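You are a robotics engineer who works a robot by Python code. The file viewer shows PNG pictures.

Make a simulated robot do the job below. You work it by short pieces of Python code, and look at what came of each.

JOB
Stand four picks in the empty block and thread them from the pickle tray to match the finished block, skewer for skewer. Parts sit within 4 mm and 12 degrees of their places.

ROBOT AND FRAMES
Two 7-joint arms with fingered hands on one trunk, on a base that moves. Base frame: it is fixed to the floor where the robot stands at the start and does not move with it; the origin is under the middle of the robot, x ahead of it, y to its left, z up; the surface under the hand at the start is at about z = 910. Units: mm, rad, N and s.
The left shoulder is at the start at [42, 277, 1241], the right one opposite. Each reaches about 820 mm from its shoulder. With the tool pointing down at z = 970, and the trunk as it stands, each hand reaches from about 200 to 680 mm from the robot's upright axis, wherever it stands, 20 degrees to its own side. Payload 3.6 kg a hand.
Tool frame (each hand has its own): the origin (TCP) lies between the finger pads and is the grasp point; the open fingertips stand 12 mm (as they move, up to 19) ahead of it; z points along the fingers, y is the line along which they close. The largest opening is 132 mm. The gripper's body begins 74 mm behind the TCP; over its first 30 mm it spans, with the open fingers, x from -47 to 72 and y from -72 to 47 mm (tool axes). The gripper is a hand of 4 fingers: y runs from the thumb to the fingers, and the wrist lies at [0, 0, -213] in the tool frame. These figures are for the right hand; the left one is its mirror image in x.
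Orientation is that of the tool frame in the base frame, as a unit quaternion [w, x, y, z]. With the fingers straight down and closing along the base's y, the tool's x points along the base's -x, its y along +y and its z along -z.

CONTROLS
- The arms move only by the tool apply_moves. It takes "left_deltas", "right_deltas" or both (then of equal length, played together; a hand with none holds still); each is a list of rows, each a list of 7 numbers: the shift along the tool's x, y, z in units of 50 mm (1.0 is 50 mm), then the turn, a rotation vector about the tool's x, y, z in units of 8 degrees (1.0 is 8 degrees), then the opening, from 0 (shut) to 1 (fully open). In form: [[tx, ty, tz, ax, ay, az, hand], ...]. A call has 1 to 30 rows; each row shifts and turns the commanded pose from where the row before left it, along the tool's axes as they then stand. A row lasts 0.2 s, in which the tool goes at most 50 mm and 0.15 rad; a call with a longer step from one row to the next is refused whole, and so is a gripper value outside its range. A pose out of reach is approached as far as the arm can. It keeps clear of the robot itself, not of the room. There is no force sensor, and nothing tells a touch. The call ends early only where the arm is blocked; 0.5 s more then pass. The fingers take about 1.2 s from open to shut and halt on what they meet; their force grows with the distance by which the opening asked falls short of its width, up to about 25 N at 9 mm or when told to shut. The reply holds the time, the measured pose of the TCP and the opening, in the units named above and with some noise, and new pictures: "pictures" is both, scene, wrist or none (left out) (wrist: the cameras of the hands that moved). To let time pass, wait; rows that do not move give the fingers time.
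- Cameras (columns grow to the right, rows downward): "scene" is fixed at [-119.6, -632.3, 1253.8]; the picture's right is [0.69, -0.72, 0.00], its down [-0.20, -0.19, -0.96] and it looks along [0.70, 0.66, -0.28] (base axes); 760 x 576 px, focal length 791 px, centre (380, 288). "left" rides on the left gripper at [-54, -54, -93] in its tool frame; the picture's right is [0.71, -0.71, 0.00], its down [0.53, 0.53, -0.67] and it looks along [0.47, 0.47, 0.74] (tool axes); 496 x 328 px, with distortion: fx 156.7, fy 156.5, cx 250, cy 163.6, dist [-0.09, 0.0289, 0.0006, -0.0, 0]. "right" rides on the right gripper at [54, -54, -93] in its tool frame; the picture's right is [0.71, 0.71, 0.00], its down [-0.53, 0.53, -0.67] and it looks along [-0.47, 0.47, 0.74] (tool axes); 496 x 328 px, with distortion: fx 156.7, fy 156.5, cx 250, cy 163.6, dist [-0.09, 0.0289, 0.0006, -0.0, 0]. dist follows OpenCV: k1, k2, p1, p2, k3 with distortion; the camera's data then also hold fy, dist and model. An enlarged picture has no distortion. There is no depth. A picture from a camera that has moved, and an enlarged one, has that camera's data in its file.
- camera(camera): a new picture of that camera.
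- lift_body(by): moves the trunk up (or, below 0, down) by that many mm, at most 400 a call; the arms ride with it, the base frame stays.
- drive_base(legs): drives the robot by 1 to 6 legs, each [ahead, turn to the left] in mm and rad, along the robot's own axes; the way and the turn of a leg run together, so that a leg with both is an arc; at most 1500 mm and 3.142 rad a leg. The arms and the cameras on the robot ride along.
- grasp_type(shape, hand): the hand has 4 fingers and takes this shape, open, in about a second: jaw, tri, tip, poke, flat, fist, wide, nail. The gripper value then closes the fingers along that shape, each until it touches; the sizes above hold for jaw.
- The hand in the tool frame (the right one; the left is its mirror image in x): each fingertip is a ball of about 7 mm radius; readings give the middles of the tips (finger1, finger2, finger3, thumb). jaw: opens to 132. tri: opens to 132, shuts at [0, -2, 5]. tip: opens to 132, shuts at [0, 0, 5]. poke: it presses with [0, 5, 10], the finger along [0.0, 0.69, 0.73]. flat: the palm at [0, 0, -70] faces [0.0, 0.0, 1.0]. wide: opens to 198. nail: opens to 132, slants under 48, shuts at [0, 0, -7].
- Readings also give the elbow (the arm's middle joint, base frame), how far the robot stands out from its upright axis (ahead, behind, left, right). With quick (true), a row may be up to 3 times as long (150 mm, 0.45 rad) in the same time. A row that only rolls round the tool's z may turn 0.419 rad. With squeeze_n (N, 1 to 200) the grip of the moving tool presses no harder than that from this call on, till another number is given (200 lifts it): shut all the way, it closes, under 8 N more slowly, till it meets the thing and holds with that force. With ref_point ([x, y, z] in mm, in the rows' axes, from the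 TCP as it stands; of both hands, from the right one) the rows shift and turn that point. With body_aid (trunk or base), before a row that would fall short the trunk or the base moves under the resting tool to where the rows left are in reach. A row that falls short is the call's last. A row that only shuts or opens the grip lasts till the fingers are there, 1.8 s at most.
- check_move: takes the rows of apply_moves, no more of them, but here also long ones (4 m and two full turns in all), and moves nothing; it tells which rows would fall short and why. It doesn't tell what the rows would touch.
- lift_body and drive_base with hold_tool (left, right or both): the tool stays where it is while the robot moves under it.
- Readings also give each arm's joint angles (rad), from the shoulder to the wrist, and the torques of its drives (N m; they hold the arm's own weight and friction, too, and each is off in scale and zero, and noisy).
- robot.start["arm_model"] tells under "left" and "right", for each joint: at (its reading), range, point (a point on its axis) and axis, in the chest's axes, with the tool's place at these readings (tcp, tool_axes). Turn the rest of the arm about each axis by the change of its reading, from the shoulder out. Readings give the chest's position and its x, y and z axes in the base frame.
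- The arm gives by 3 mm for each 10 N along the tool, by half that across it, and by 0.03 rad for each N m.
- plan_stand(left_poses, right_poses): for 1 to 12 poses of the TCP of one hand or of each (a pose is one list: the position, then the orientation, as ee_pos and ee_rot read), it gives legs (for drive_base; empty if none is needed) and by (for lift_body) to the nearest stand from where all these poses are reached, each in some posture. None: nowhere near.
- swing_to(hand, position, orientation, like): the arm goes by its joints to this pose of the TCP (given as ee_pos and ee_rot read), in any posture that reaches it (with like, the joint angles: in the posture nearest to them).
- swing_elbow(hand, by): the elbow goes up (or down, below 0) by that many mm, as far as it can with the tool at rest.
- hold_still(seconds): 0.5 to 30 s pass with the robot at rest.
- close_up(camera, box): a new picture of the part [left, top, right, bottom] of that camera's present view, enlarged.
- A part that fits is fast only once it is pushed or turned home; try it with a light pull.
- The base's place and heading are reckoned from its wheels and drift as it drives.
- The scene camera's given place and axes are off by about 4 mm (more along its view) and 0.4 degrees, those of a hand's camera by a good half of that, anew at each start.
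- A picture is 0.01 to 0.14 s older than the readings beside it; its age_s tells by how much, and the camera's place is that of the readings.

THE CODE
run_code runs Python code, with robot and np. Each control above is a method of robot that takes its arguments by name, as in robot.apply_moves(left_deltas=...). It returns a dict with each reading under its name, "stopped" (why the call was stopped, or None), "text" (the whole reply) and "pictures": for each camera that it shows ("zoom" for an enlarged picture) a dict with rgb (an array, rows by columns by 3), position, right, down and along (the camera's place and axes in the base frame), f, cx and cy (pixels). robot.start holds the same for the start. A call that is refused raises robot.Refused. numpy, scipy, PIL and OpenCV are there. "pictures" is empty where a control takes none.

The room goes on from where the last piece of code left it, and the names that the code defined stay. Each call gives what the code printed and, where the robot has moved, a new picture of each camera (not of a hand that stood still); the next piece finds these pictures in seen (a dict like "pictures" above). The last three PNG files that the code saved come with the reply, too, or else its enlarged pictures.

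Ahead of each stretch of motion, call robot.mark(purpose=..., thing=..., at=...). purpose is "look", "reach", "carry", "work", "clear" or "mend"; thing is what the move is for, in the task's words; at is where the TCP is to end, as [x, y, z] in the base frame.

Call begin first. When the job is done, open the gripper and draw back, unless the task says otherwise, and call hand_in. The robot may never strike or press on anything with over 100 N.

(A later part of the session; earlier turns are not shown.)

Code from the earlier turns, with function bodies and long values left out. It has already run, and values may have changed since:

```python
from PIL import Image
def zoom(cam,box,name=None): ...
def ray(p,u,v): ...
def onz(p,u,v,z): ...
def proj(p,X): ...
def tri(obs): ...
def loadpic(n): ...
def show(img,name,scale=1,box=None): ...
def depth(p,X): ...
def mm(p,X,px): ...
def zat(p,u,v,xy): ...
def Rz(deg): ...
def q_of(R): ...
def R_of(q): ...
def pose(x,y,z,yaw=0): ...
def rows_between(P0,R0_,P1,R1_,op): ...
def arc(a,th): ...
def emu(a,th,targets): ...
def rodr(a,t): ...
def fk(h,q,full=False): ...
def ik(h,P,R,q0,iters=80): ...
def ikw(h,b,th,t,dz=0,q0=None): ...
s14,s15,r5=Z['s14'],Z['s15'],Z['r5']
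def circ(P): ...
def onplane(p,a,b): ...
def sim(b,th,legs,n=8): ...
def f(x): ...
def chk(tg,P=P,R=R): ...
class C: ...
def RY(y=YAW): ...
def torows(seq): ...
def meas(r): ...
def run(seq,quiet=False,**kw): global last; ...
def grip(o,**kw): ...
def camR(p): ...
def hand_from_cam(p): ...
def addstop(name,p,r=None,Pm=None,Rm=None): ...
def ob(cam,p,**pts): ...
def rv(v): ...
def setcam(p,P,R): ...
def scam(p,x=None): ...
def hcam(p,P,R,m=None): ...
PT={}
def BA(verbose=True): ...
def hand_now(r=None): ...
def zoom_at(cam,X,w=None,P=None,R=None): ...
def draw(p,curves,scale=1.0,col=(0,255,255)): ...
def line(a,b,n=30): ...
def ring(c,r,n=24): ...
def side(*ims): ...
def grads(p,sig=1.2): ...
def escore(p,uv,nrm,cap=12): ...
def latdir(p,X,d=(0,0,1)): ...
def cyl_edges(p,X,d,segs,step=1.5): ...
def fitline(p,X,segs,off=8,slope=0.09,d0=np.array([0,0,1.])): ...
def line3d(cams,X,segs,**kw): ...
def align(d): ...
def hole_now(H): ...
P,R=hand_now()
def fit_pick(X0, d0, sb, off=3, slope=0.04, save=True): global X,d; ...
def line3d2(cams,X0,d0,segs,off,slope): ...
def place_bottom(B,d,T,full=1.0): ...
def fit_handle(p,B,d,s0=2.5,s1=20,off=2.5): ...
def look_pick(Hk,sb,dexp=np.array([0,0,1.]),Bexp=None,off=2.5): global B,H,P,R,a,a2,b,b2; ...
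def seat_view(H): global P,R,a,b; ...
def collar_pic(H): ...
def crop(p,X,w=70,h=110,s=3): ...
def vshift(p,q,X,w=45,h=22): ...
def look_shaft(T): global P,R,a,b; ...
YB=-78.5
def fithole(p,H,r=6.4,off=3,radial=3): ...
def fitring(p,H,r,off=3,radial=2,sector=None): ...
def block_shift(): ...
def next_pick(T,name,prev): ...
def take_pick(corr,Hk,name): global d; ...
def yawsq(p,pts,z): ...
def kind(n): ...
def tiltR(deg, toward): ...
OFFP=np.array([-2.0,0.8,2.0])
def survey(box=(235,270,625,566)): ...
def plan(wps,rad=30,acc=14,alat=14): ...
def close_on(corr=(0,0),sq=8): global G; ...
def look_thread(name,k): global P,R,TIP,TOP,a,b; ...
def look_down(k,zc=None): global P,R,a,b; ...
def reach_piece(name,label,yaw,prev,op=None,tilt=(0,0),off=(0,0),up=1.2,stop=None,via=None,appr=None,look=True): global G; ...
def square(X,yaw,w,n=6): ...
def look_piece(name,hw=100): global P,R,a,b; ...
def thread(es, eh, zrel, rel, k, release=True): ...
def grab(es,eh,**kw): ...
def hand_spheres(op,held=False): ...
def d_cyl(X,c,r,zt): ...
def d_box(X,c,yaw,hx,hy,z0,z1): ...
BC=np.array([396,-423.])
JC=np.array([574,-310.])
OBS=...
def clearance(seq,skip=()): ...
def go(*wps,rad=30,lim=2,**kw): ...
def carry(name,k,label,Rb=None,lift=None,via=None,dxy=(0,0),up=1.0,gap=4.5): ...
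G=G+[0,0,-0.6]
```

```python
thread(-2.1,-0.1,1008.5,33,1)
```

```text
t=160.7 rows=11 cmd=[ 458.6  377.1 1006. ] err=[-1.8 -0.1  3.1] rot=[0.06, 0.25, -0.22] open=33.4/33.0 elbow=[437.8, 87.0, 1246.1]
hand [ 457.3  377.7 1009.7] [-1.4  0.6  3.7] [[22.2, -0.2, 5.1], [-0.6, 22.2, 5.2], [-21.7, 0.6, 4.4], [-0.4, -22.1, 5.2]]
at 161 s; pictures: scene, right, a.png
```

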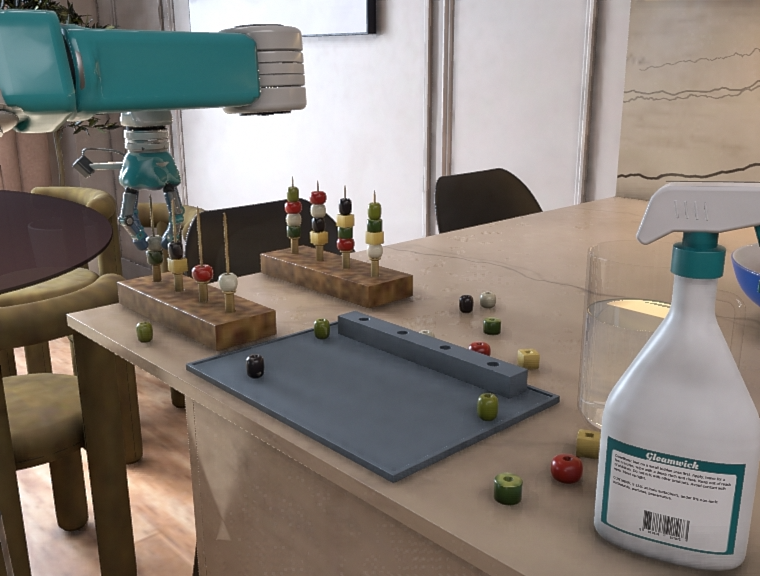

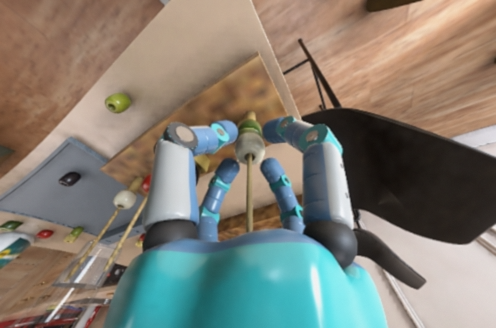

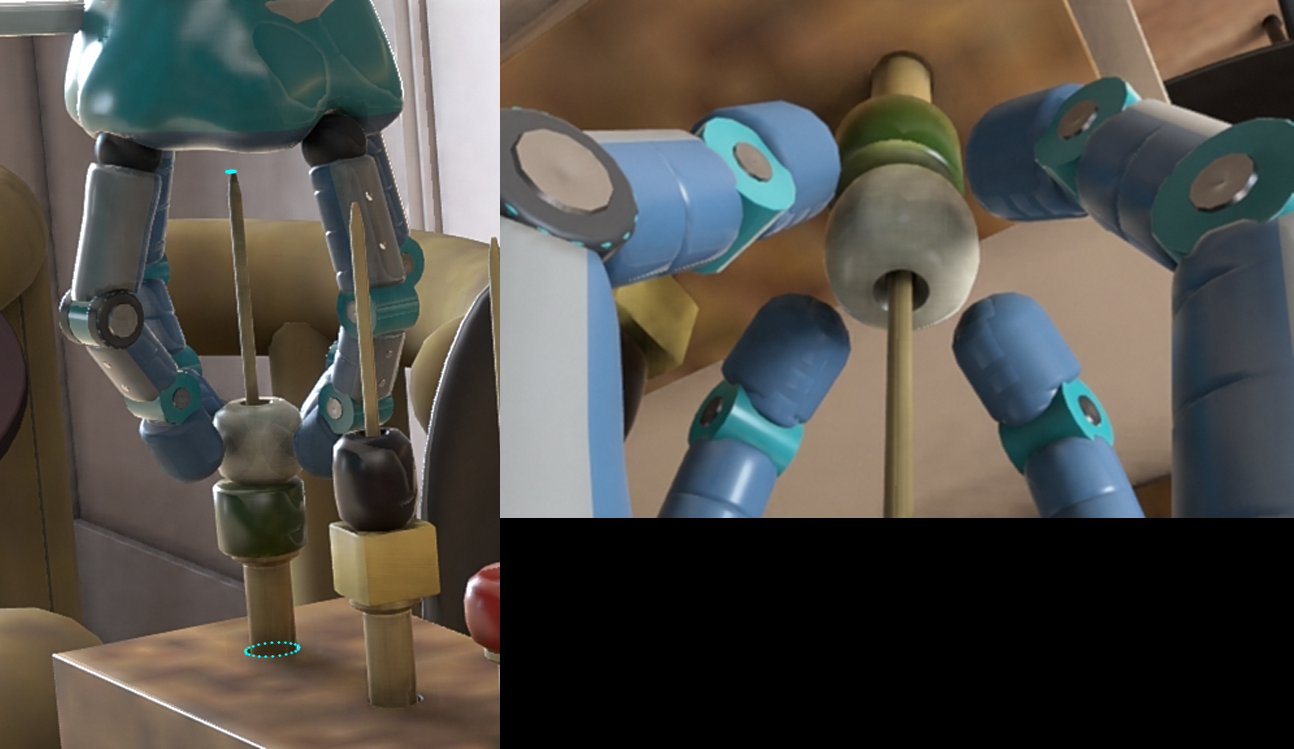

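```python
Gt=PT['ghB']+[0,0,-9+6.5]-OFFP
for tl in (0,3):
    Rg=tiltR(tl,165)@RY(YB)
    print(tl,robot.check_move(right_deltas=torows([(C.P+[0,0,100],C.R,33),(Gt+[0,0,70],Rg,38),(Gt,Rg,38),(Gt+[4,-1,-1],Rg,38)]))['text'][:300])
reach_piece('ghB','gherkin for the third skewer',YB,'onion on the first skewer',op=38,up=1.2)
```

```text
0 every row is in reach
right fingertips at the last pose, as now bent (base frame): [[689.0, -30.0, 920.0], [715.0, -48.0, 920.0], [698.0, -74.0, 920.0], [672.0, -57.0, 920.0]]
3 every row is in reach
right fingertips at the last pose, as now bent (base frame): [[689.0, -30.0, 919.0], [715.0, -48.0, 921.0], [698.0, -74.0, 920.0], [672.0, -57.0, 919.0]]
clear {'S2': (12.3, 22), 'ghB': (14.3, 18)}
t=165.3 rows=21 cmd=[692.1 -51.6 947.3] err=[-3.2 -1.6  0.6] rot=[0.06, 0.25, -0.22] open=38.9/38.0 elbow=[399.3, -44.5, 1206.1]
hand [691.1 -53.3 947.8] [-1.  -1.7  0.5] [[25.9, 0.3, 4.7], [0.2, 24.7, 4.1], [-25.3, 0.1, 5.1], [-0.2, -24.7, 5.4]]
px/mm scene 4.6 hand 9.1 n_s [0.58, -0.81] n_h [0.54, 0.84] cross-ring [ 1.  -2.5  0. ]
at 165 s; pictures: scene, right, a.png
```

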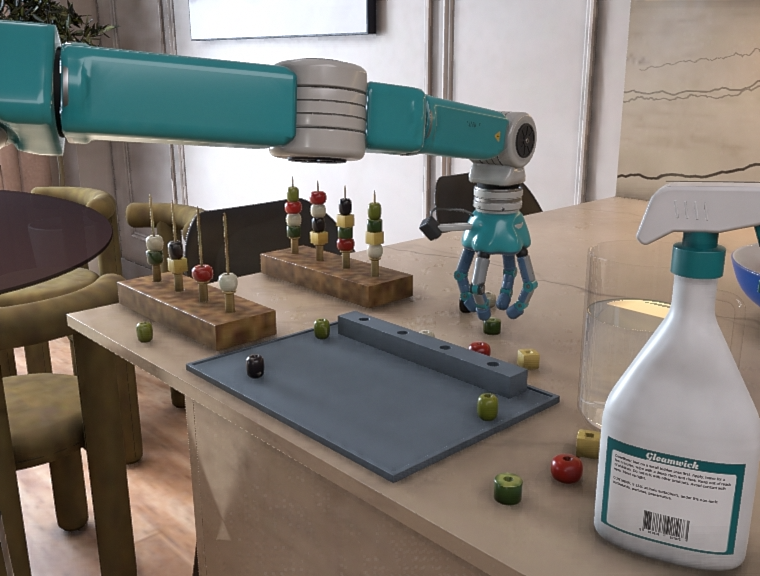

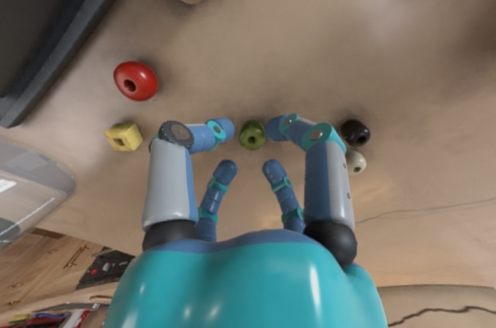

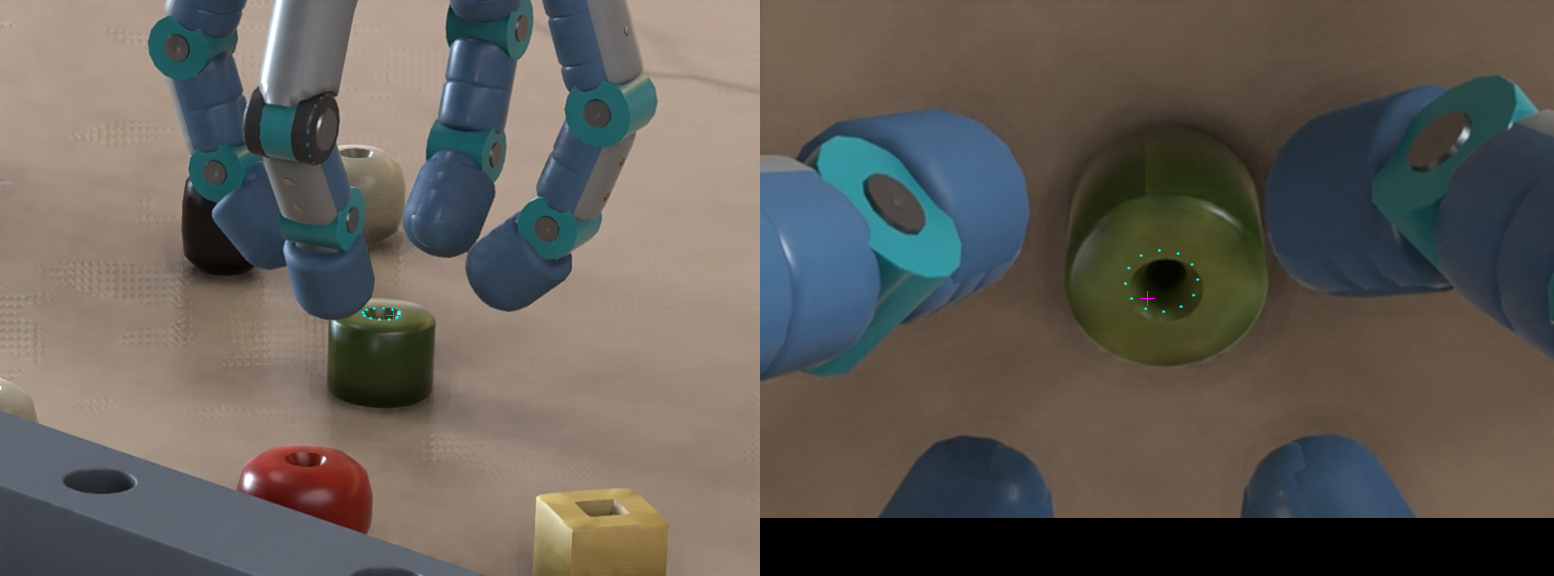

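```python
G=G+[0,0,1.6]
grab(-1.6,2.1)
OFFB=np.array([-1.5,1.0,2.8])
carry('ghB',3,'gherkin, onto the third pick',up=1.3,dxy=(-0.4,-0.6))
look_thread('ghB',3)
```

```text
t=167.9 rows=4 cmd=[692.5 -49.4 924.9] err=[-1.9 -0.7  2.4] rot=[0.06, 0.25, -0.38] open=17.9/0.0 elbow=[405.9, -35.1, 1197.3]
[[14.3, -0.7, 5.1], [0.3, 13.9, 5.2], [-15.0, -0.3, 4.8], [0.2, -16.4, 4.3]] 17.9
clear {'S3': (12.3, 44)}
t=171.6 rows=16 cmd=[ 448.9  246.3 1091.2] err=[-3.5  1.9  2. ] rot=[0.06, 0.25, -0.38] open=17.8/0.0 elbow=[401.2, -40.8, 1293.5]
hand [ 447.1  247.5 1094.1] [-1.8  1.2  2.9] [[14.3, -0.7, 5.1], [0.3, 13.9, 5.2], [-15.0, -0.3, 4.8], [0.2, -16.4, 4.3]]
tip [ 447.7  247.3 1074.2] lean [0.0, 0.1] [np.float64(0.55), np.float64(0.53)] tip-hand [  0.6  -0.1 -19.9]
px/mm scene 13.9 hand 12.6 n_s [0.84, -0.54] n_h [0.55, 0.83]
at 172 s; pictures: scene, right, a.png
```

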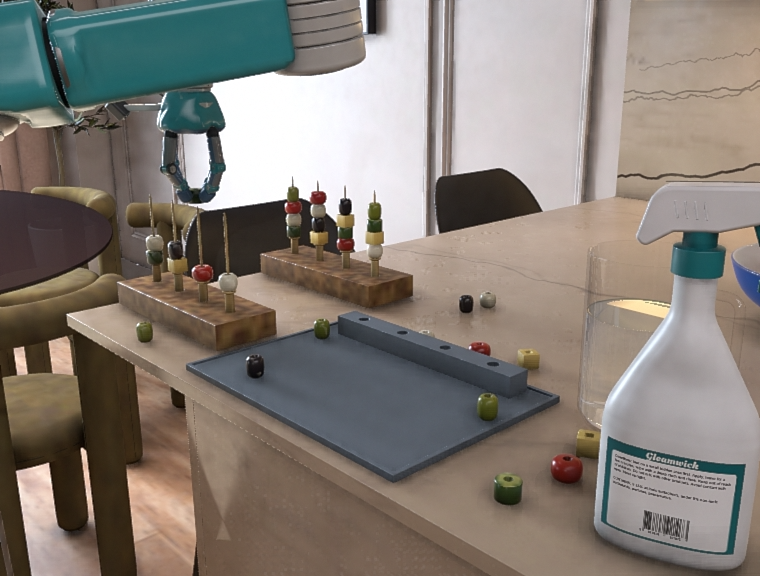

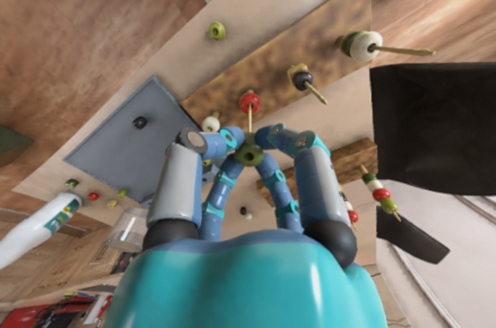

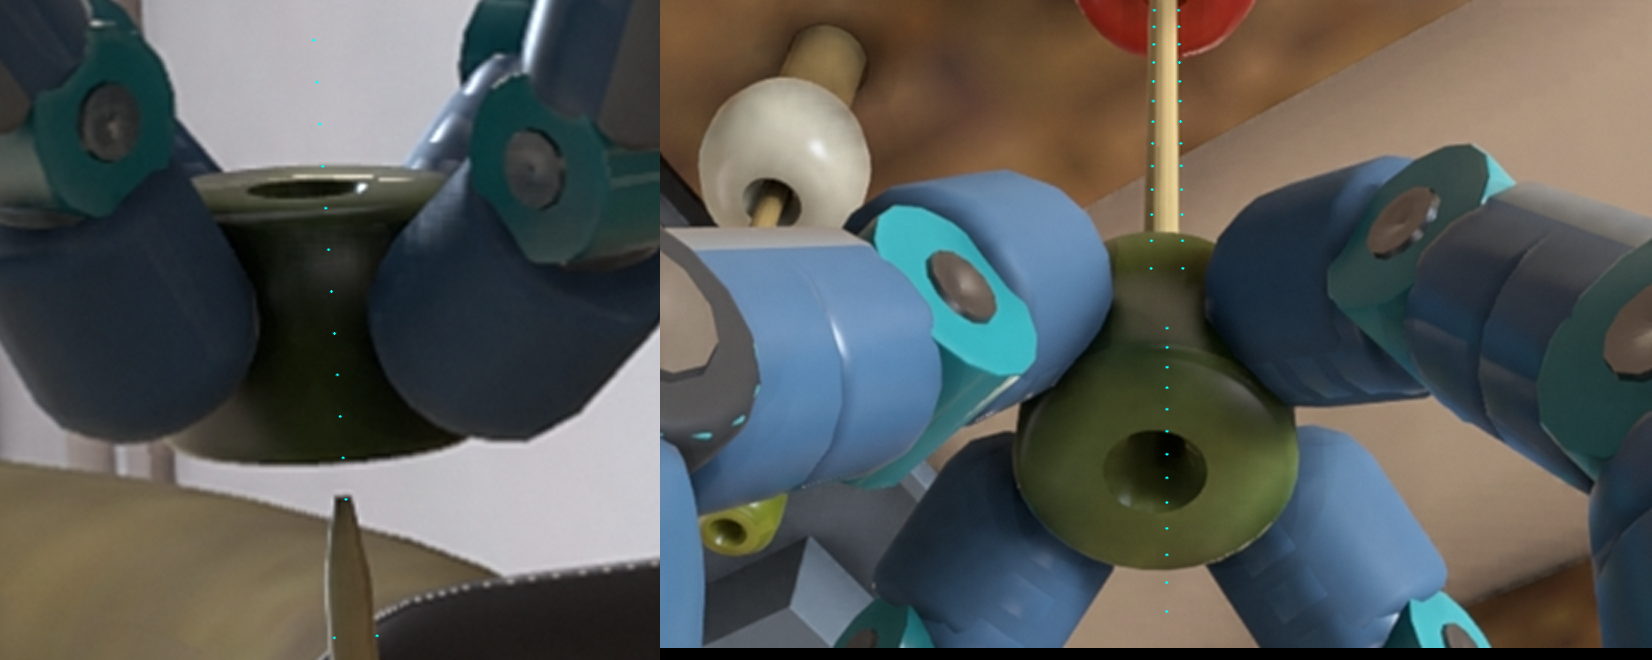

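```python
thread(-1.15,-0.6,1009.6,33,3)
```

```text
t=174.7 rows=11 cmd=[ 450.2  246.1 1007.1] err=[-3.9 -0.2  2.6] rot=[0.06, 0.25, -0.22] open=32.5/33.0 elbow=[405.9, -41.5, 1255.0]
hand [ 448.1  245.8 1010.3] [-2.2 -0.3  3.2] [[22.5, 1.4, 4.9], [-0.1, 23.5, 4.9], [-22.3, -0.3, 5.8], [-0.8, -22.6, 5.3]]
at 175 s; pictures: scene, right, a.png
```

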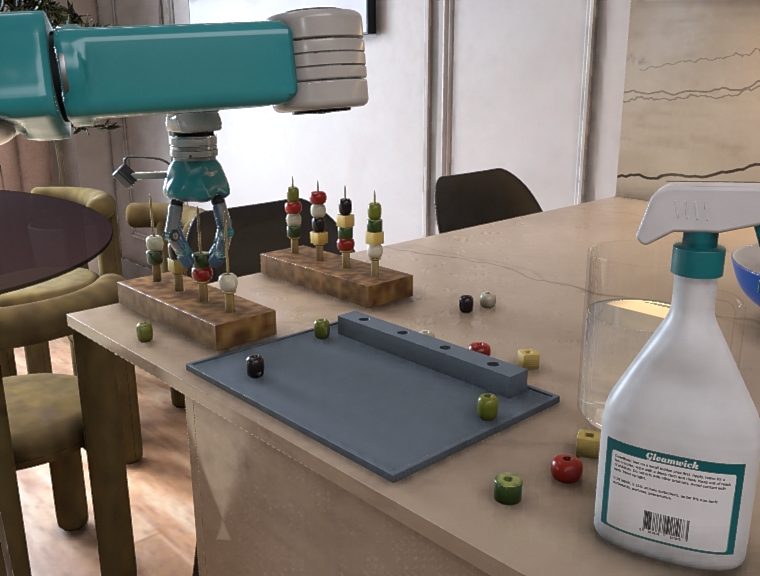

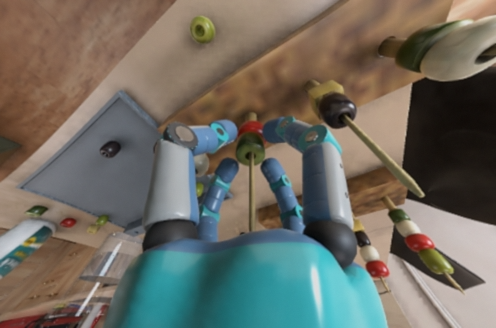

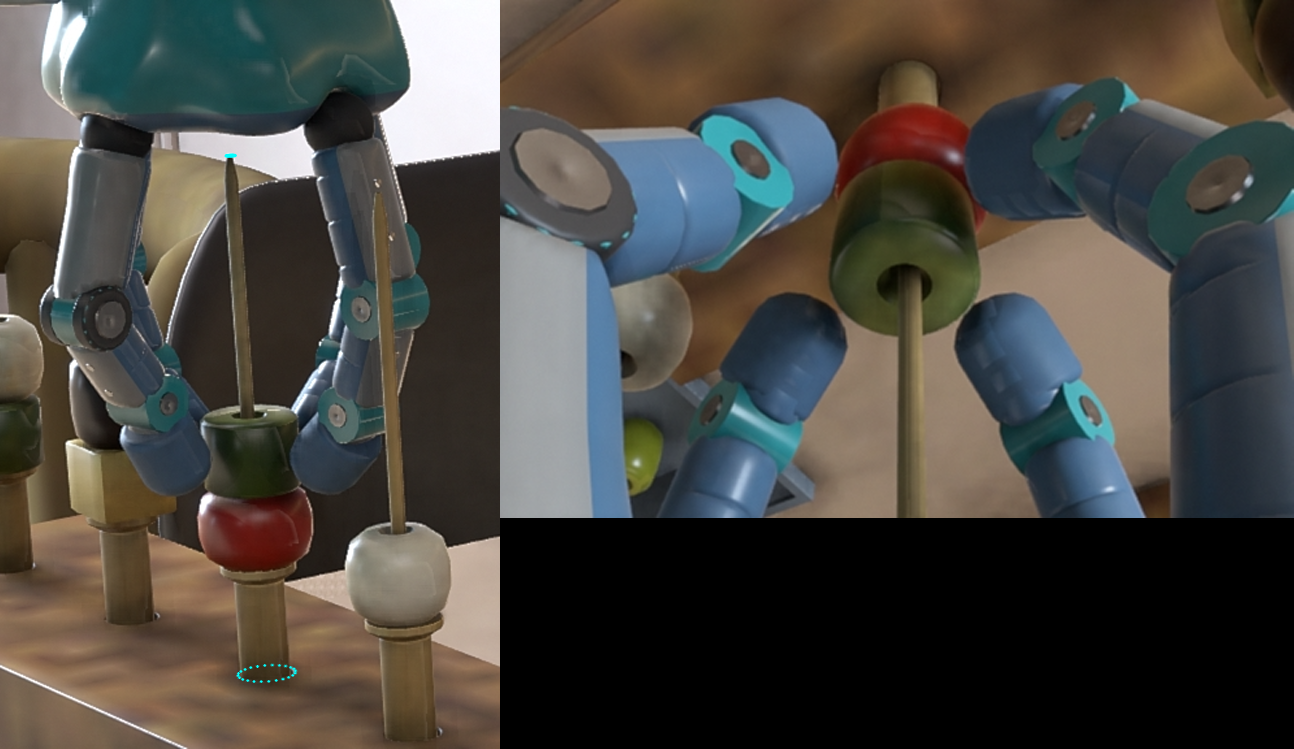

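```python
reach_piece('chB','cheese for the fourth skewer',-126,'gherkin on the third skewer',op=35,up=1.8,stop=27)
print(clearance(plan([(G,None,None,10)]),('chB',)))
```

```text
clear {'S4': (13.4, 22), 'S2': (14.6, 4), 'chB': (15.7, 0)}
t=179.1 rows=20 cmd=[ 625.5 -152.5  950.8] err=[-1.8 -0.3  3.4] rot=[0.2, 0.1, -0.25] open=34.1/35.0 elbow=[342.8, -125.7, 1231.4]
hand [ 624.1 -152.3  954.3] [-1.4  0.2  3.5] [[24.3, -0.4, 4.7], [-0.2, 24.4, 5.3], [-22.8, -0.5, 6.1], [-0.6, -24.1, 4.4]]
px/mm scene 5.2 hand 8.7 n_s [0.54, -0.84] n_h [0.99, 0.14] cross-ring [ 0.6 -0.6  0. ]
{'tomB': (13.5, 29)}
at 179 s; pictures: scene, right, a.png
```

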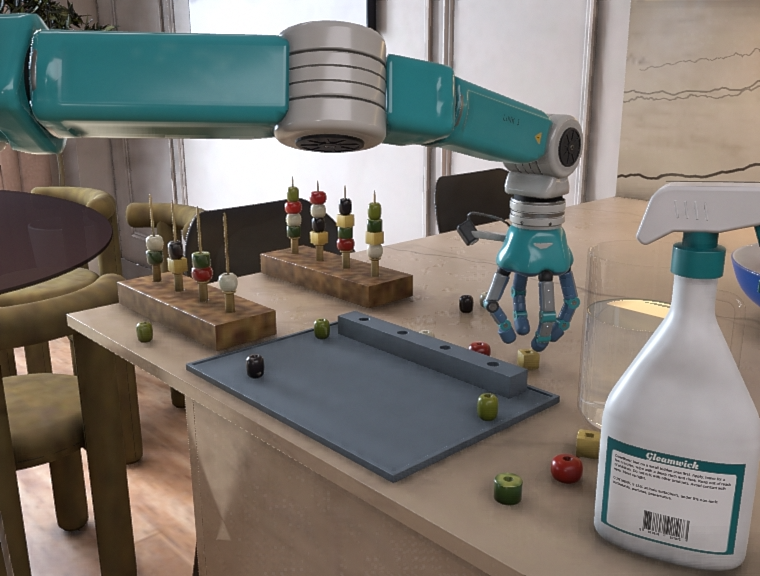

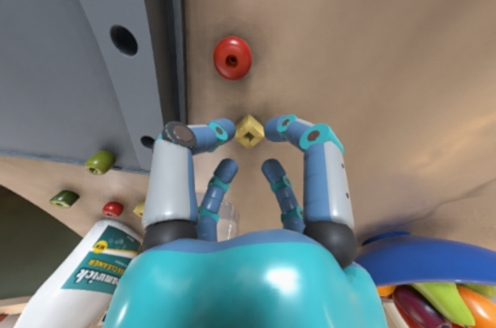

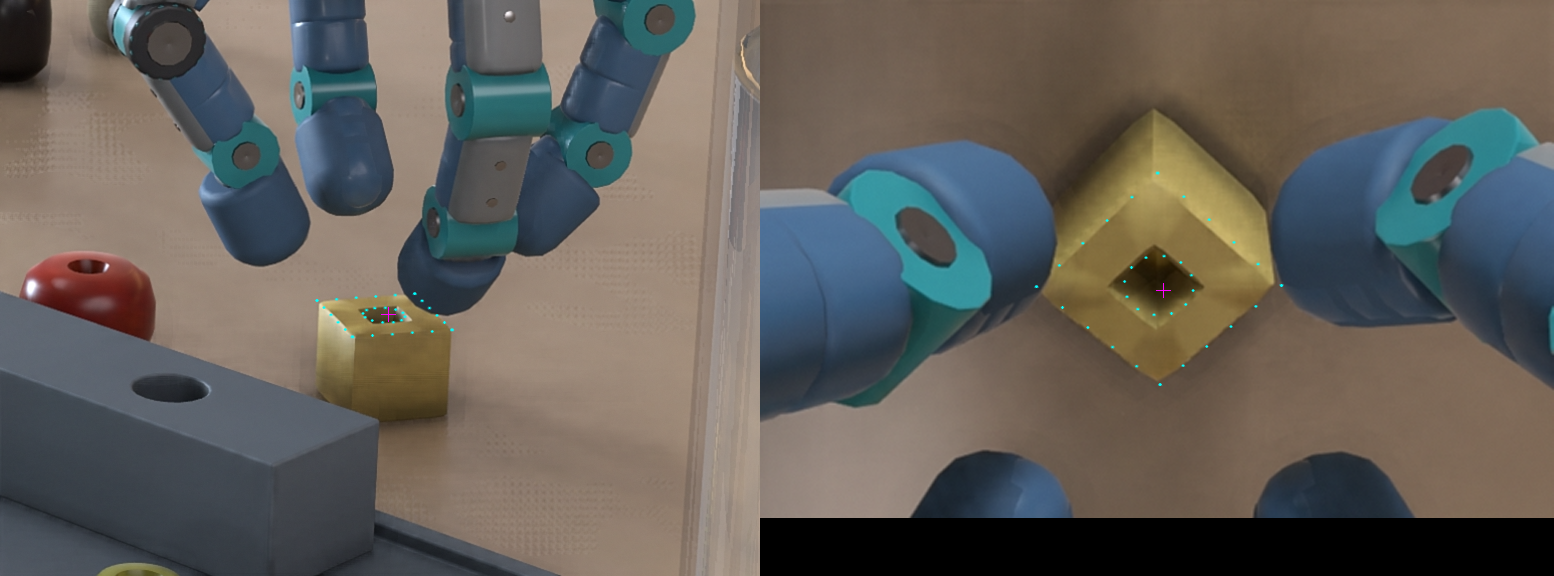

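```python
rE=hcam(seen['right'],P,R);rE1=hcam(zoom('right',[20,140,170,328]),P,R)
G=G+[0,0,-0.8]
grab(-0.7,-0.7)
carry('chB',4,'cheese, onto the fourth pick',Rb=RY(-93.4),up=1.8,dxy=(0,-0.3))
look_thread('chB',4)
```

```text
t=181.7 rows=5 cmd=[ 624.8 -152.2  923. ] err=[-3.   0.6  3.9] rot=[0.2, 0.1, -0.25] open=15.7/0.0 elbow=[346.9, -124.5, 1222.3]
[[15.6, 0.4, 5.2], [0.5, 14.9, 4.3], [-15.0, -0.3, 5.0], [-0.3, -14.1, 5.5]] 15.7
clear {'S4': (11.4, 44), 'tomB': (16.2, 29)}
t=185.3 rows=15 cmd=[ 445.4  180.2 1091.7] err=[-1.1  1.3  4. ] rot=[0.01, 0.32, 0.16] open=15.8/0.0 elbow=[363.1, -96.0, 1303.3]
hand [ 444.5  182.1 1095.1] [-0.9  1.9  3.4] [[15.6, 0.4, 5.2], [0.5, 14.9, 4.3], [-15.0, -0.3, 5.0], [-0.3, -14.1, 5.5]]
tip [ 444.8  183.7 1074.2] lean [0.4, 0.6] [np.float64(0.53), np.float64(0.52)] tip-hand [  0.4   1.6 -20.9]
px/mm scene 14.6 hand 12.5 n_s [0.82, -0.57] n_h [0.76, 0.65]
at 185 s; pictures: scene, right, a.png
```

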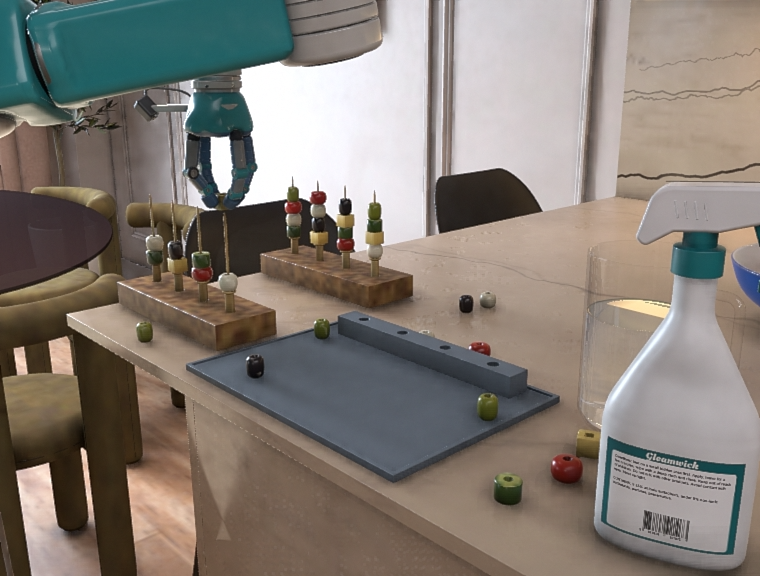

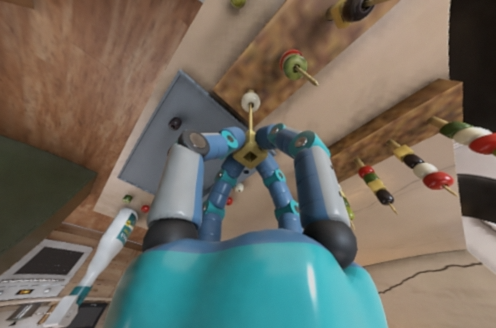

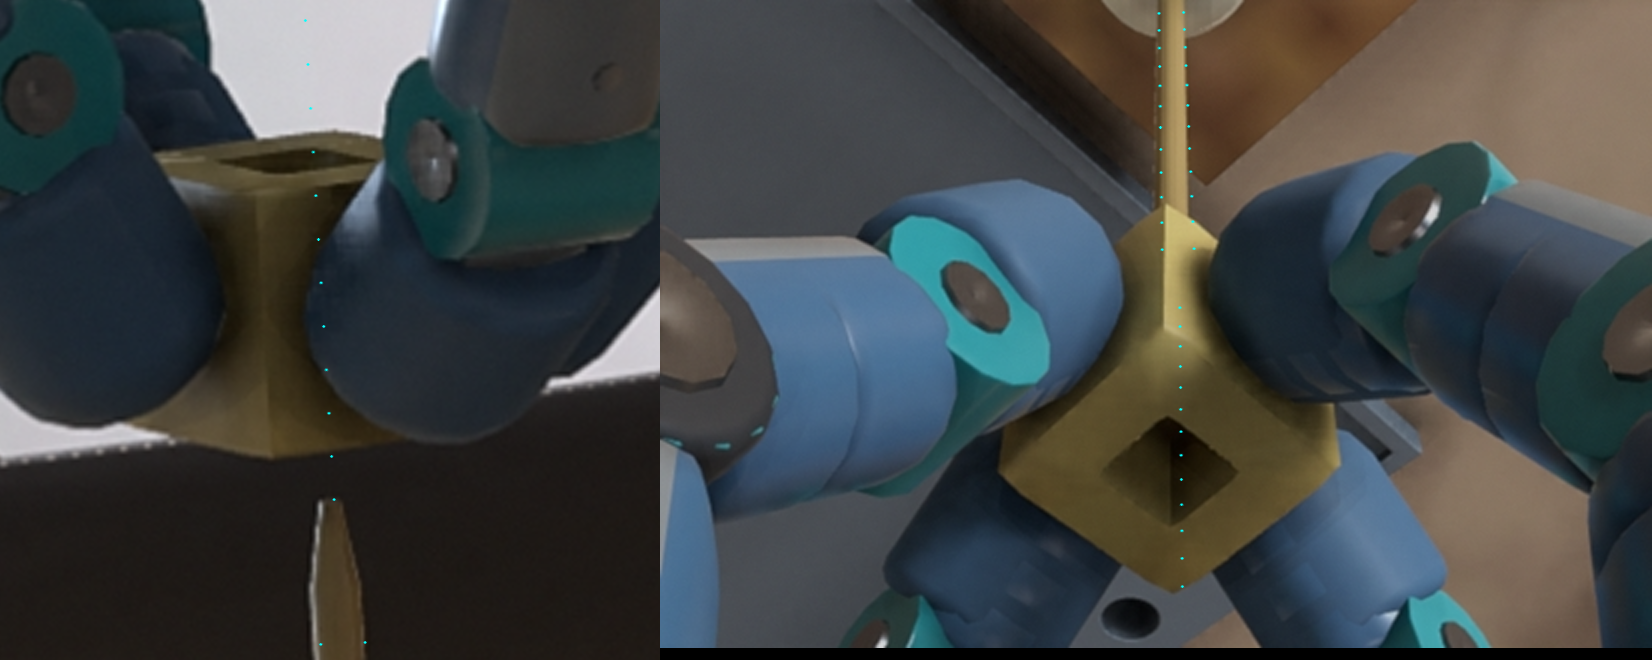

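```python
rF=hcam(zoom('right',[30,195,150,328]),P,R)
thread(-0.75,-0.4,1010.6,29,4)
show(side(draw(rF,[],2),draw(rE1,[],2)),'b.png')
```

```text
t=188.4 rows=11 cmd=[ 446.2  180.  1008.1] err=[-1.9  1.5  2.2] rot=[0.09, 0.4, -0.0] open=27.3/29.0 elbow=[369.2, -98.5, 1259.4]
hand [ 445.   180.6 1010.3] [-1.2  0.6  2.2] [[20.8, -0.6, 4.1], [0.1, 21.1, 6.6], [-21.8, 0.3, 5.8], [0.4, -20.9, 5.5]]
at 188 s; pictures: scene, right, a.png, b.png
```

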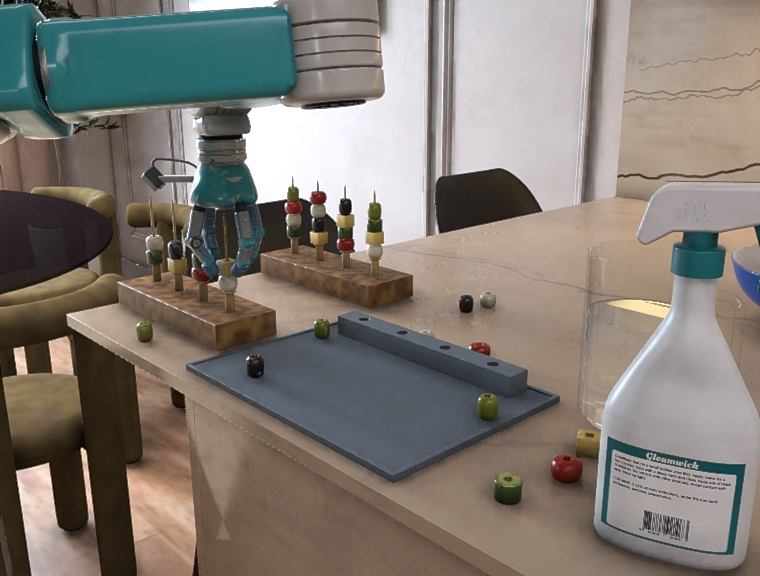

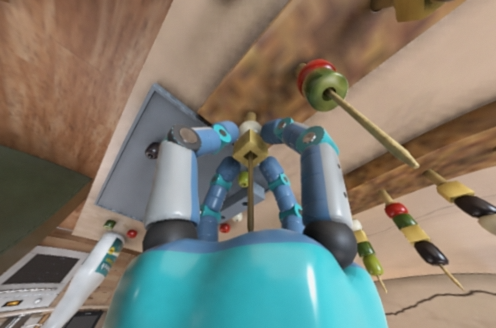

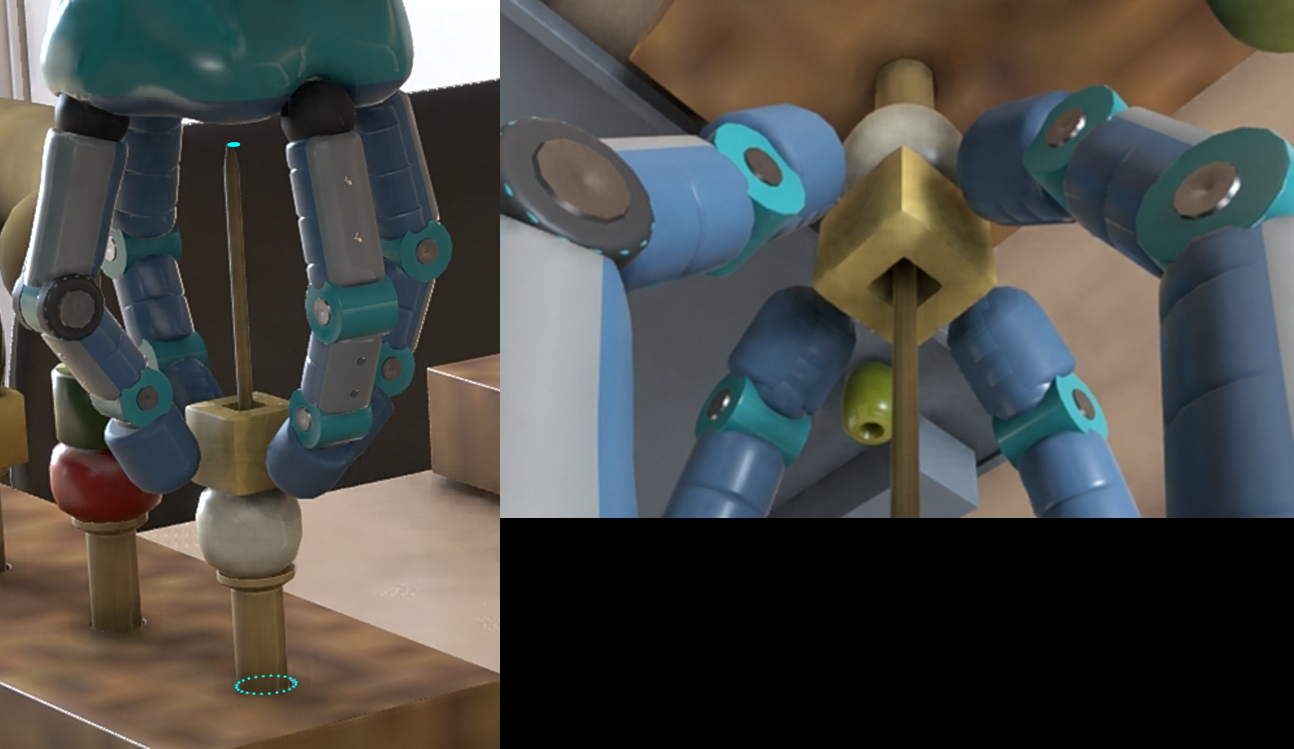

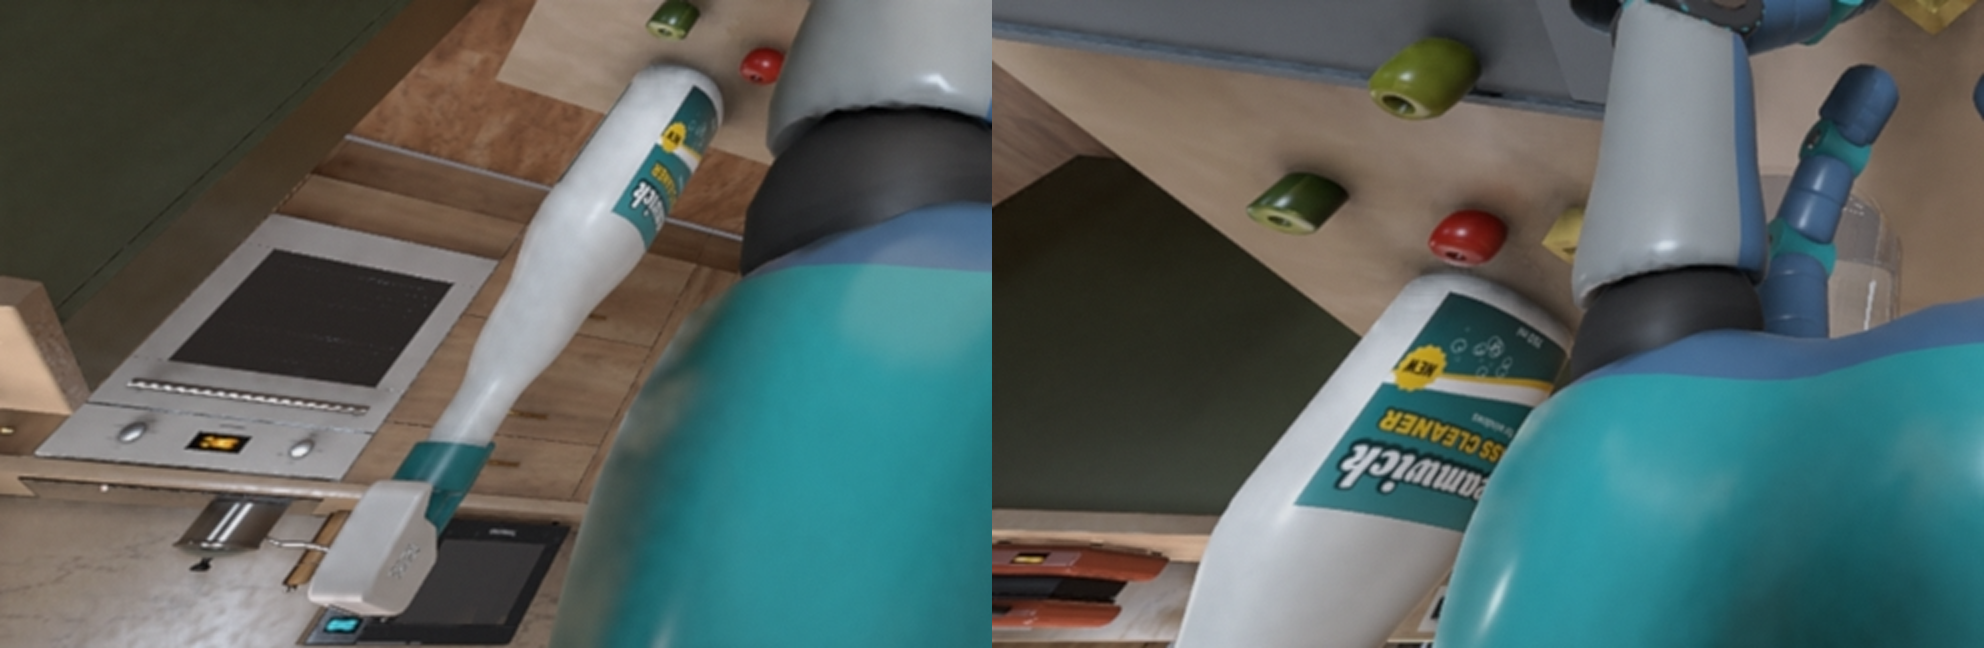

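```python
print('tail',tri([(rF,201,243),(scam(s15),228,312)]),'cap',tri([(rF,227,223),(scam(s15),480,462)]),'top rear',tri([(rF,170,297),(scam(s15),345,62)]))
print('jug check',[circ([onz(scam(s14),*a_,z) for a_ in [(308,235),(340,213),(410,206),(480,211),(527,219),(330,262),(390,281),(470,289)]]) for z in (1019,1021,1023)])
```

```text
tail (array([ 388.5, -387.7, 1137.3]), [0.4285959186113836, 0.42859591861109836]) cap (array([ 398.4, -425.1, 1117.6]), [0.08866625856145165, 0.08866625856127111]) top rear (array([ 392.5, -400.5, 1175.3]), [1.3179243913316159, 1.3179243913317145])
jug check [(array([ 580.8, -303.7]), np.float64(50.58363388418433), np.float64(0.9629934872922741)), (array([ 575. , -306.4]), np.float64(50.16145209740758), np.float64(0.9549561384522353)), (array([ 569.2, -309.1]), np.float64(49.73927031062862), np.float64(0.9469187896122377))]
at 188 s; pictures: none, as the robot has not moved
```

```python
BC[:]=(398,-425);JC[:]=(576.5,-307.5)
OBS['head']=lambda X:d_box(X,BC+np.array([0.29,-0.956])*9,-73,52,15,1130,1179)
def static_clear(name,yaw,tilt,op,up=1.5,off=(0,0),hs=(0,10,25,45,70,110,160),extra=()):
    w,h=kind(name);Rg=tiltR(*tilt)@RY(yaw);Gc=PT[name]-[0,0,h/2]+[off[0],off[1],up]-5*Rg[:,2]-OFFP
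    sv=(C.P,C.R,C.op);C.P,C.R=Gc,Rg
    c=clearance([(Gc-Rg[:,2]*s_,Rg,op) for s_ in hs],(name,)+tuple(extra));C.P,C.R,C.op=sv;return c
for yaw in (-48,-63,-78.5,-93,-110,-125): print('ghC',yaw,static_clear('ghC',yaw,(0,0),36), static_clear('ghC',yaw,(4,100),36))
for yaw in (-48,-63,-78.5,-93,-110,-125): print('tomC',yaw,static_clear('tomC',yaw,(0,0),40,extra=('ghC',)), static_clear('tomC',yaw,(5,75),40,extra=('ghC',)))
for tl in (0,5,8,10,12):
  for off in ((0,0),(-3,0)): print('chC',tl,off,static_clear('chC',-61,(tl,175),31,off=off,extra=('ghC','tomC')))
```

```text
ghC -48 {'tomC': (14.7, 20)} {'tomC': (14.8, 20)}
ghC -63 {'bottle': (15.5, 22)} {'bottle': (18.0, 22)}
ghC -78.5 {'tomC': (12.9, 11), 'bottle': (13.9, 22)} {'tomC': (13.4, 11), 'bottle': (16.3, 22)}
ghC -93 {'tomC': (6.0, 11), 'bottle': (16.6, 22)} {'tomC': (6.4, 11), 'bottle': (19.1, 22)}
ghC -110 {'tomC': (3.6, 11)} {'tomC': (3.9, 11)}
ghC -125 {'tomC': (7.9, 11)} {'tomC': (8.0, 11)}
tomC -48 {'bottle': (6.7, 31), 'chC': (8.7, 11), 'head': (17.6, 39)} {'chC': (8.9, 11), 'bottle': (9.7, 31)}
tomC -63 {'chC': (-0.6, 11), 'head': (17.6, 39), 'bottle': (17.7, 31)} {'chC': (-0.6, 11)}
tomC -78.5 {'chC': (-5.5, 11), 'bottle': (17.1, 22), 'head': (17.6, 39)} {'chC': (-6.1, 11), 'bottle': (19.3, 22)}
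tomC -93 {'chC': (-2.1, 11), 'bottle': (6.5, 22), 'head': (17.6, 39)} {'chC': (-2.8, 11), 'bottle': (9.0, 22)}
tomC -110 {'bottle': (-1.0, 22), 'chC': (8.0, 11), 'head': (14.7, 22), 'shoulder': (15.2, 22)} {'bottle': (2.0, 22), 'chC': (7.4, 11), 'shoulder': (18.3, 22)}
tomC -125 {'bottle': (0.2, 22), 'head': (15.2, 22), 'chC': (17.5, 1), 'shoulder': (17.8, 22)} {'bottle': (3.3, 22), 'chC': (17.5, 10)}
chC 0 (0, 0) {'jug': (-7.1, 13)}
chC 0 (-3, 0) {'jug': (-4.2, 13)}
chC 5 (0, 0) {'jug': (-4.0, 13)}
chC 5 (-3, 0) {'jug': (-1.2, 13)}
chC 8 (0, 0) {'jug': (-2.1, 13)}
chC 8 (-3, 0) {'jug': (0.8, 13)}
chC 10 (0, 0) {'jug': (-0.8, 13)}
chC 10 (-3, 0) {'jug': (2.1, 13)}
chC 12 (0, 0) {'jug': (0.6, 13)}
chC 12 (-3, 0) {'jug': (3.5, 13)}
at 188 s; pictures: none, as the robot has not moved
```

```python
for yaw in (-43,-47,-51):
  for tl in (0,5):
    print('chC',yaw,tl,static_clear('chC',yaw,(tl,180),33,off=(-2.5,0),extra=('ghC',)))
for yaw in (-48,-52): print('tomC',yaw,static_clear('tomC',yaw,(3,100),39,off=(-1,2),extra=('ghC',)))
reach_piece('ghC','gherkin for the fourth skewer',-60,'cheese on the fourth skewer',op=36,up=1.5,stop=26)
print(clearance(plan([(G,None,None,10)]),('ghC',)))
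```

```text
chC -43 0 {'jug': (4.8, 38), 'tomC': (9.4, 29)}
chC -43 5 {'tomC': (8.7, 29), 'jug': (10.0, 22)}
chC -47 0 {'jug': (4.3, 13), 'tomC': (6.9, 29)}
chC -47 5 {'tomC': (6.2, 29), 'jug': (7.1, 13)}
chC -51 0 {'jug': (1.4, 13), 'tomC': (4.5, 29)}
chC -51 5 {'tomC': (3.8, 29), 'jug': (4.3, 13)}
tomC -48 {'bottle': (10.7, 31), 'chC': (11.0, 11)}
tomC -52 {'chC': (8.4, 11), 'bottle': (13.4, 31)}
clear {'S3': (11.6, 4), 'ghC': (15.4, 0), 'bottle': (16.5, 22)}
t=193.0 rows=21 cmd=[ 370.3 -303.5  949.6] err=[-4.9  0.9  2.5] rot=[-0.06, -0.1, -0.0] open=33.8/36.0 elbow=[164.5, -195.2, 1345.0]
hand [ 366.8 -303.1  952. ] [-3.5  0.4  2.4] [[23.5, -0.1, 6.0], [-0.2, 24.8, 6.5], [-23.6, 0.8, 5.4], [-0.3, -25.0, 5.9]]
px/mm scene 7.4 hand 8.7 n_s [0.56, -0.83] n_h [0.25, 0.97] cross-ring [-1.6 -0.4  0. ]
{'bottle': (16.5, 22)}
at 193 s; pictures: scene, right, a.png
```

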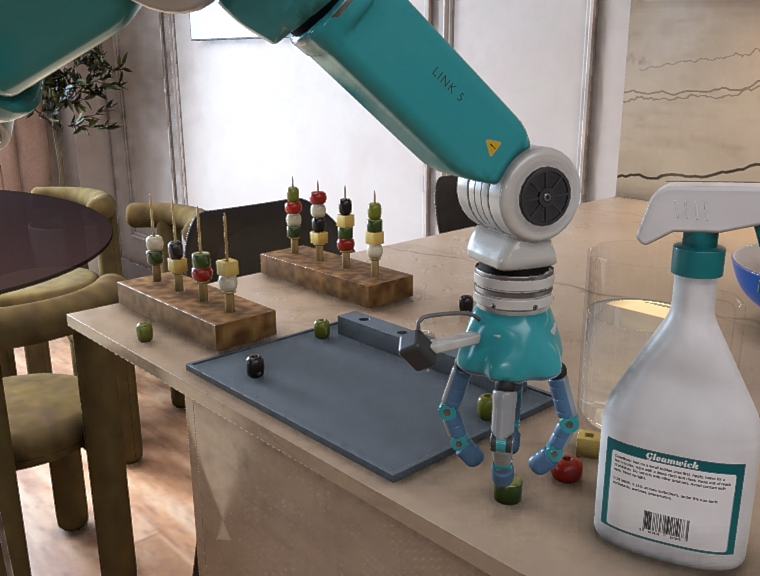

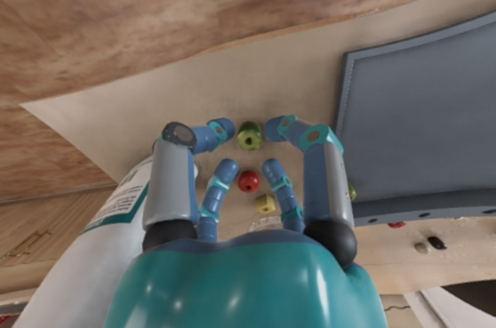

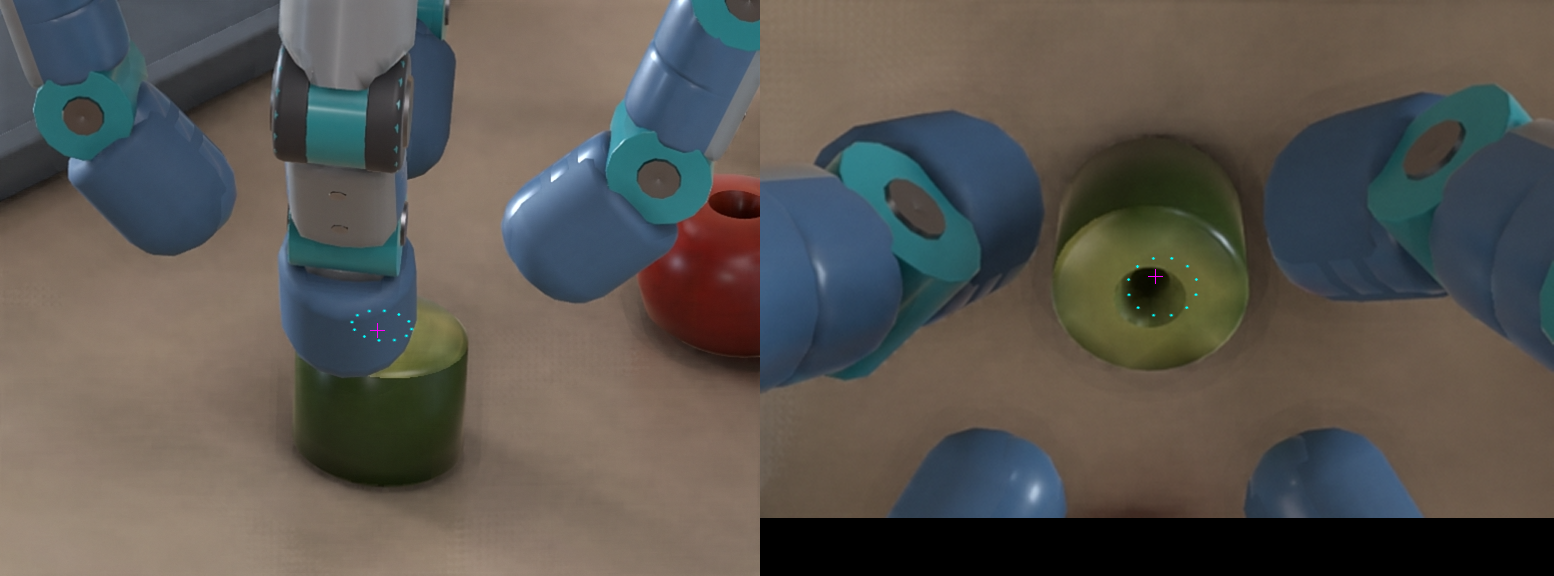

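```python
rG=hcam(zoom('right',[205,160,305,240]),P,R)
Image.fromarray(draw(rG,[ring(PT['tomC'],4,12),square(PT['chC'],29,19),ring([*JC,910],54,90)],2.4)).save('b.png')
close_on((2.7,-1.2))
carry('ghC',4,'gherkin, onto the fourth pick',up=1.6,dxy=(0.2,0),lift=(0,4,45))
look_thread('ghC',4)
```

```text
t=195.2 rows=5 cmd=[ 373.  -304.7  923.6] err=[-3.9  1.3  3.4] rot=[-0.06, -0.1, -0.0] open=16.5/0.0 elbow=[182.3, -194.4, 1334.8]
[[14.7, -0.2, 5.9], [-0.8, 15.8, 5.6], [-16.4, 0.2, 5.9], [0.1, -15.2, 6.4]] 16.5
clear {'S4': (12.4, 44)}
t=199.3 rows=18 cmd=[ 445.6  180.5 1091.5] err=[-2.7  1.8  3.2] rot=[0.07, 0.09, 0.27] open=17.1/0.0 elbow=[360.4, -97.1, 1308.0]
hand [ 443.3  182.7 1095.1] [-2.3  2.1  3.6] [[15.4, -0.3, 4.9], [-0.6, 15.6, 5.3], [-14.9, 0.3, 5.0], [-0.5, -15.1, 5.1]]
tip [ 443.9  182.5 1074.2] lean [-0.1, -0.0] [np.float64(0.54), np.float64(0.48)] tip-hand [  0.6  -0.2 -20.9]
px/mm scene 14.6 hand 12.5 n_s [0.82, -0.57] n_h [0.56, 0.83]
at 199 s; pictures: scene, right, b.png, a.png
```

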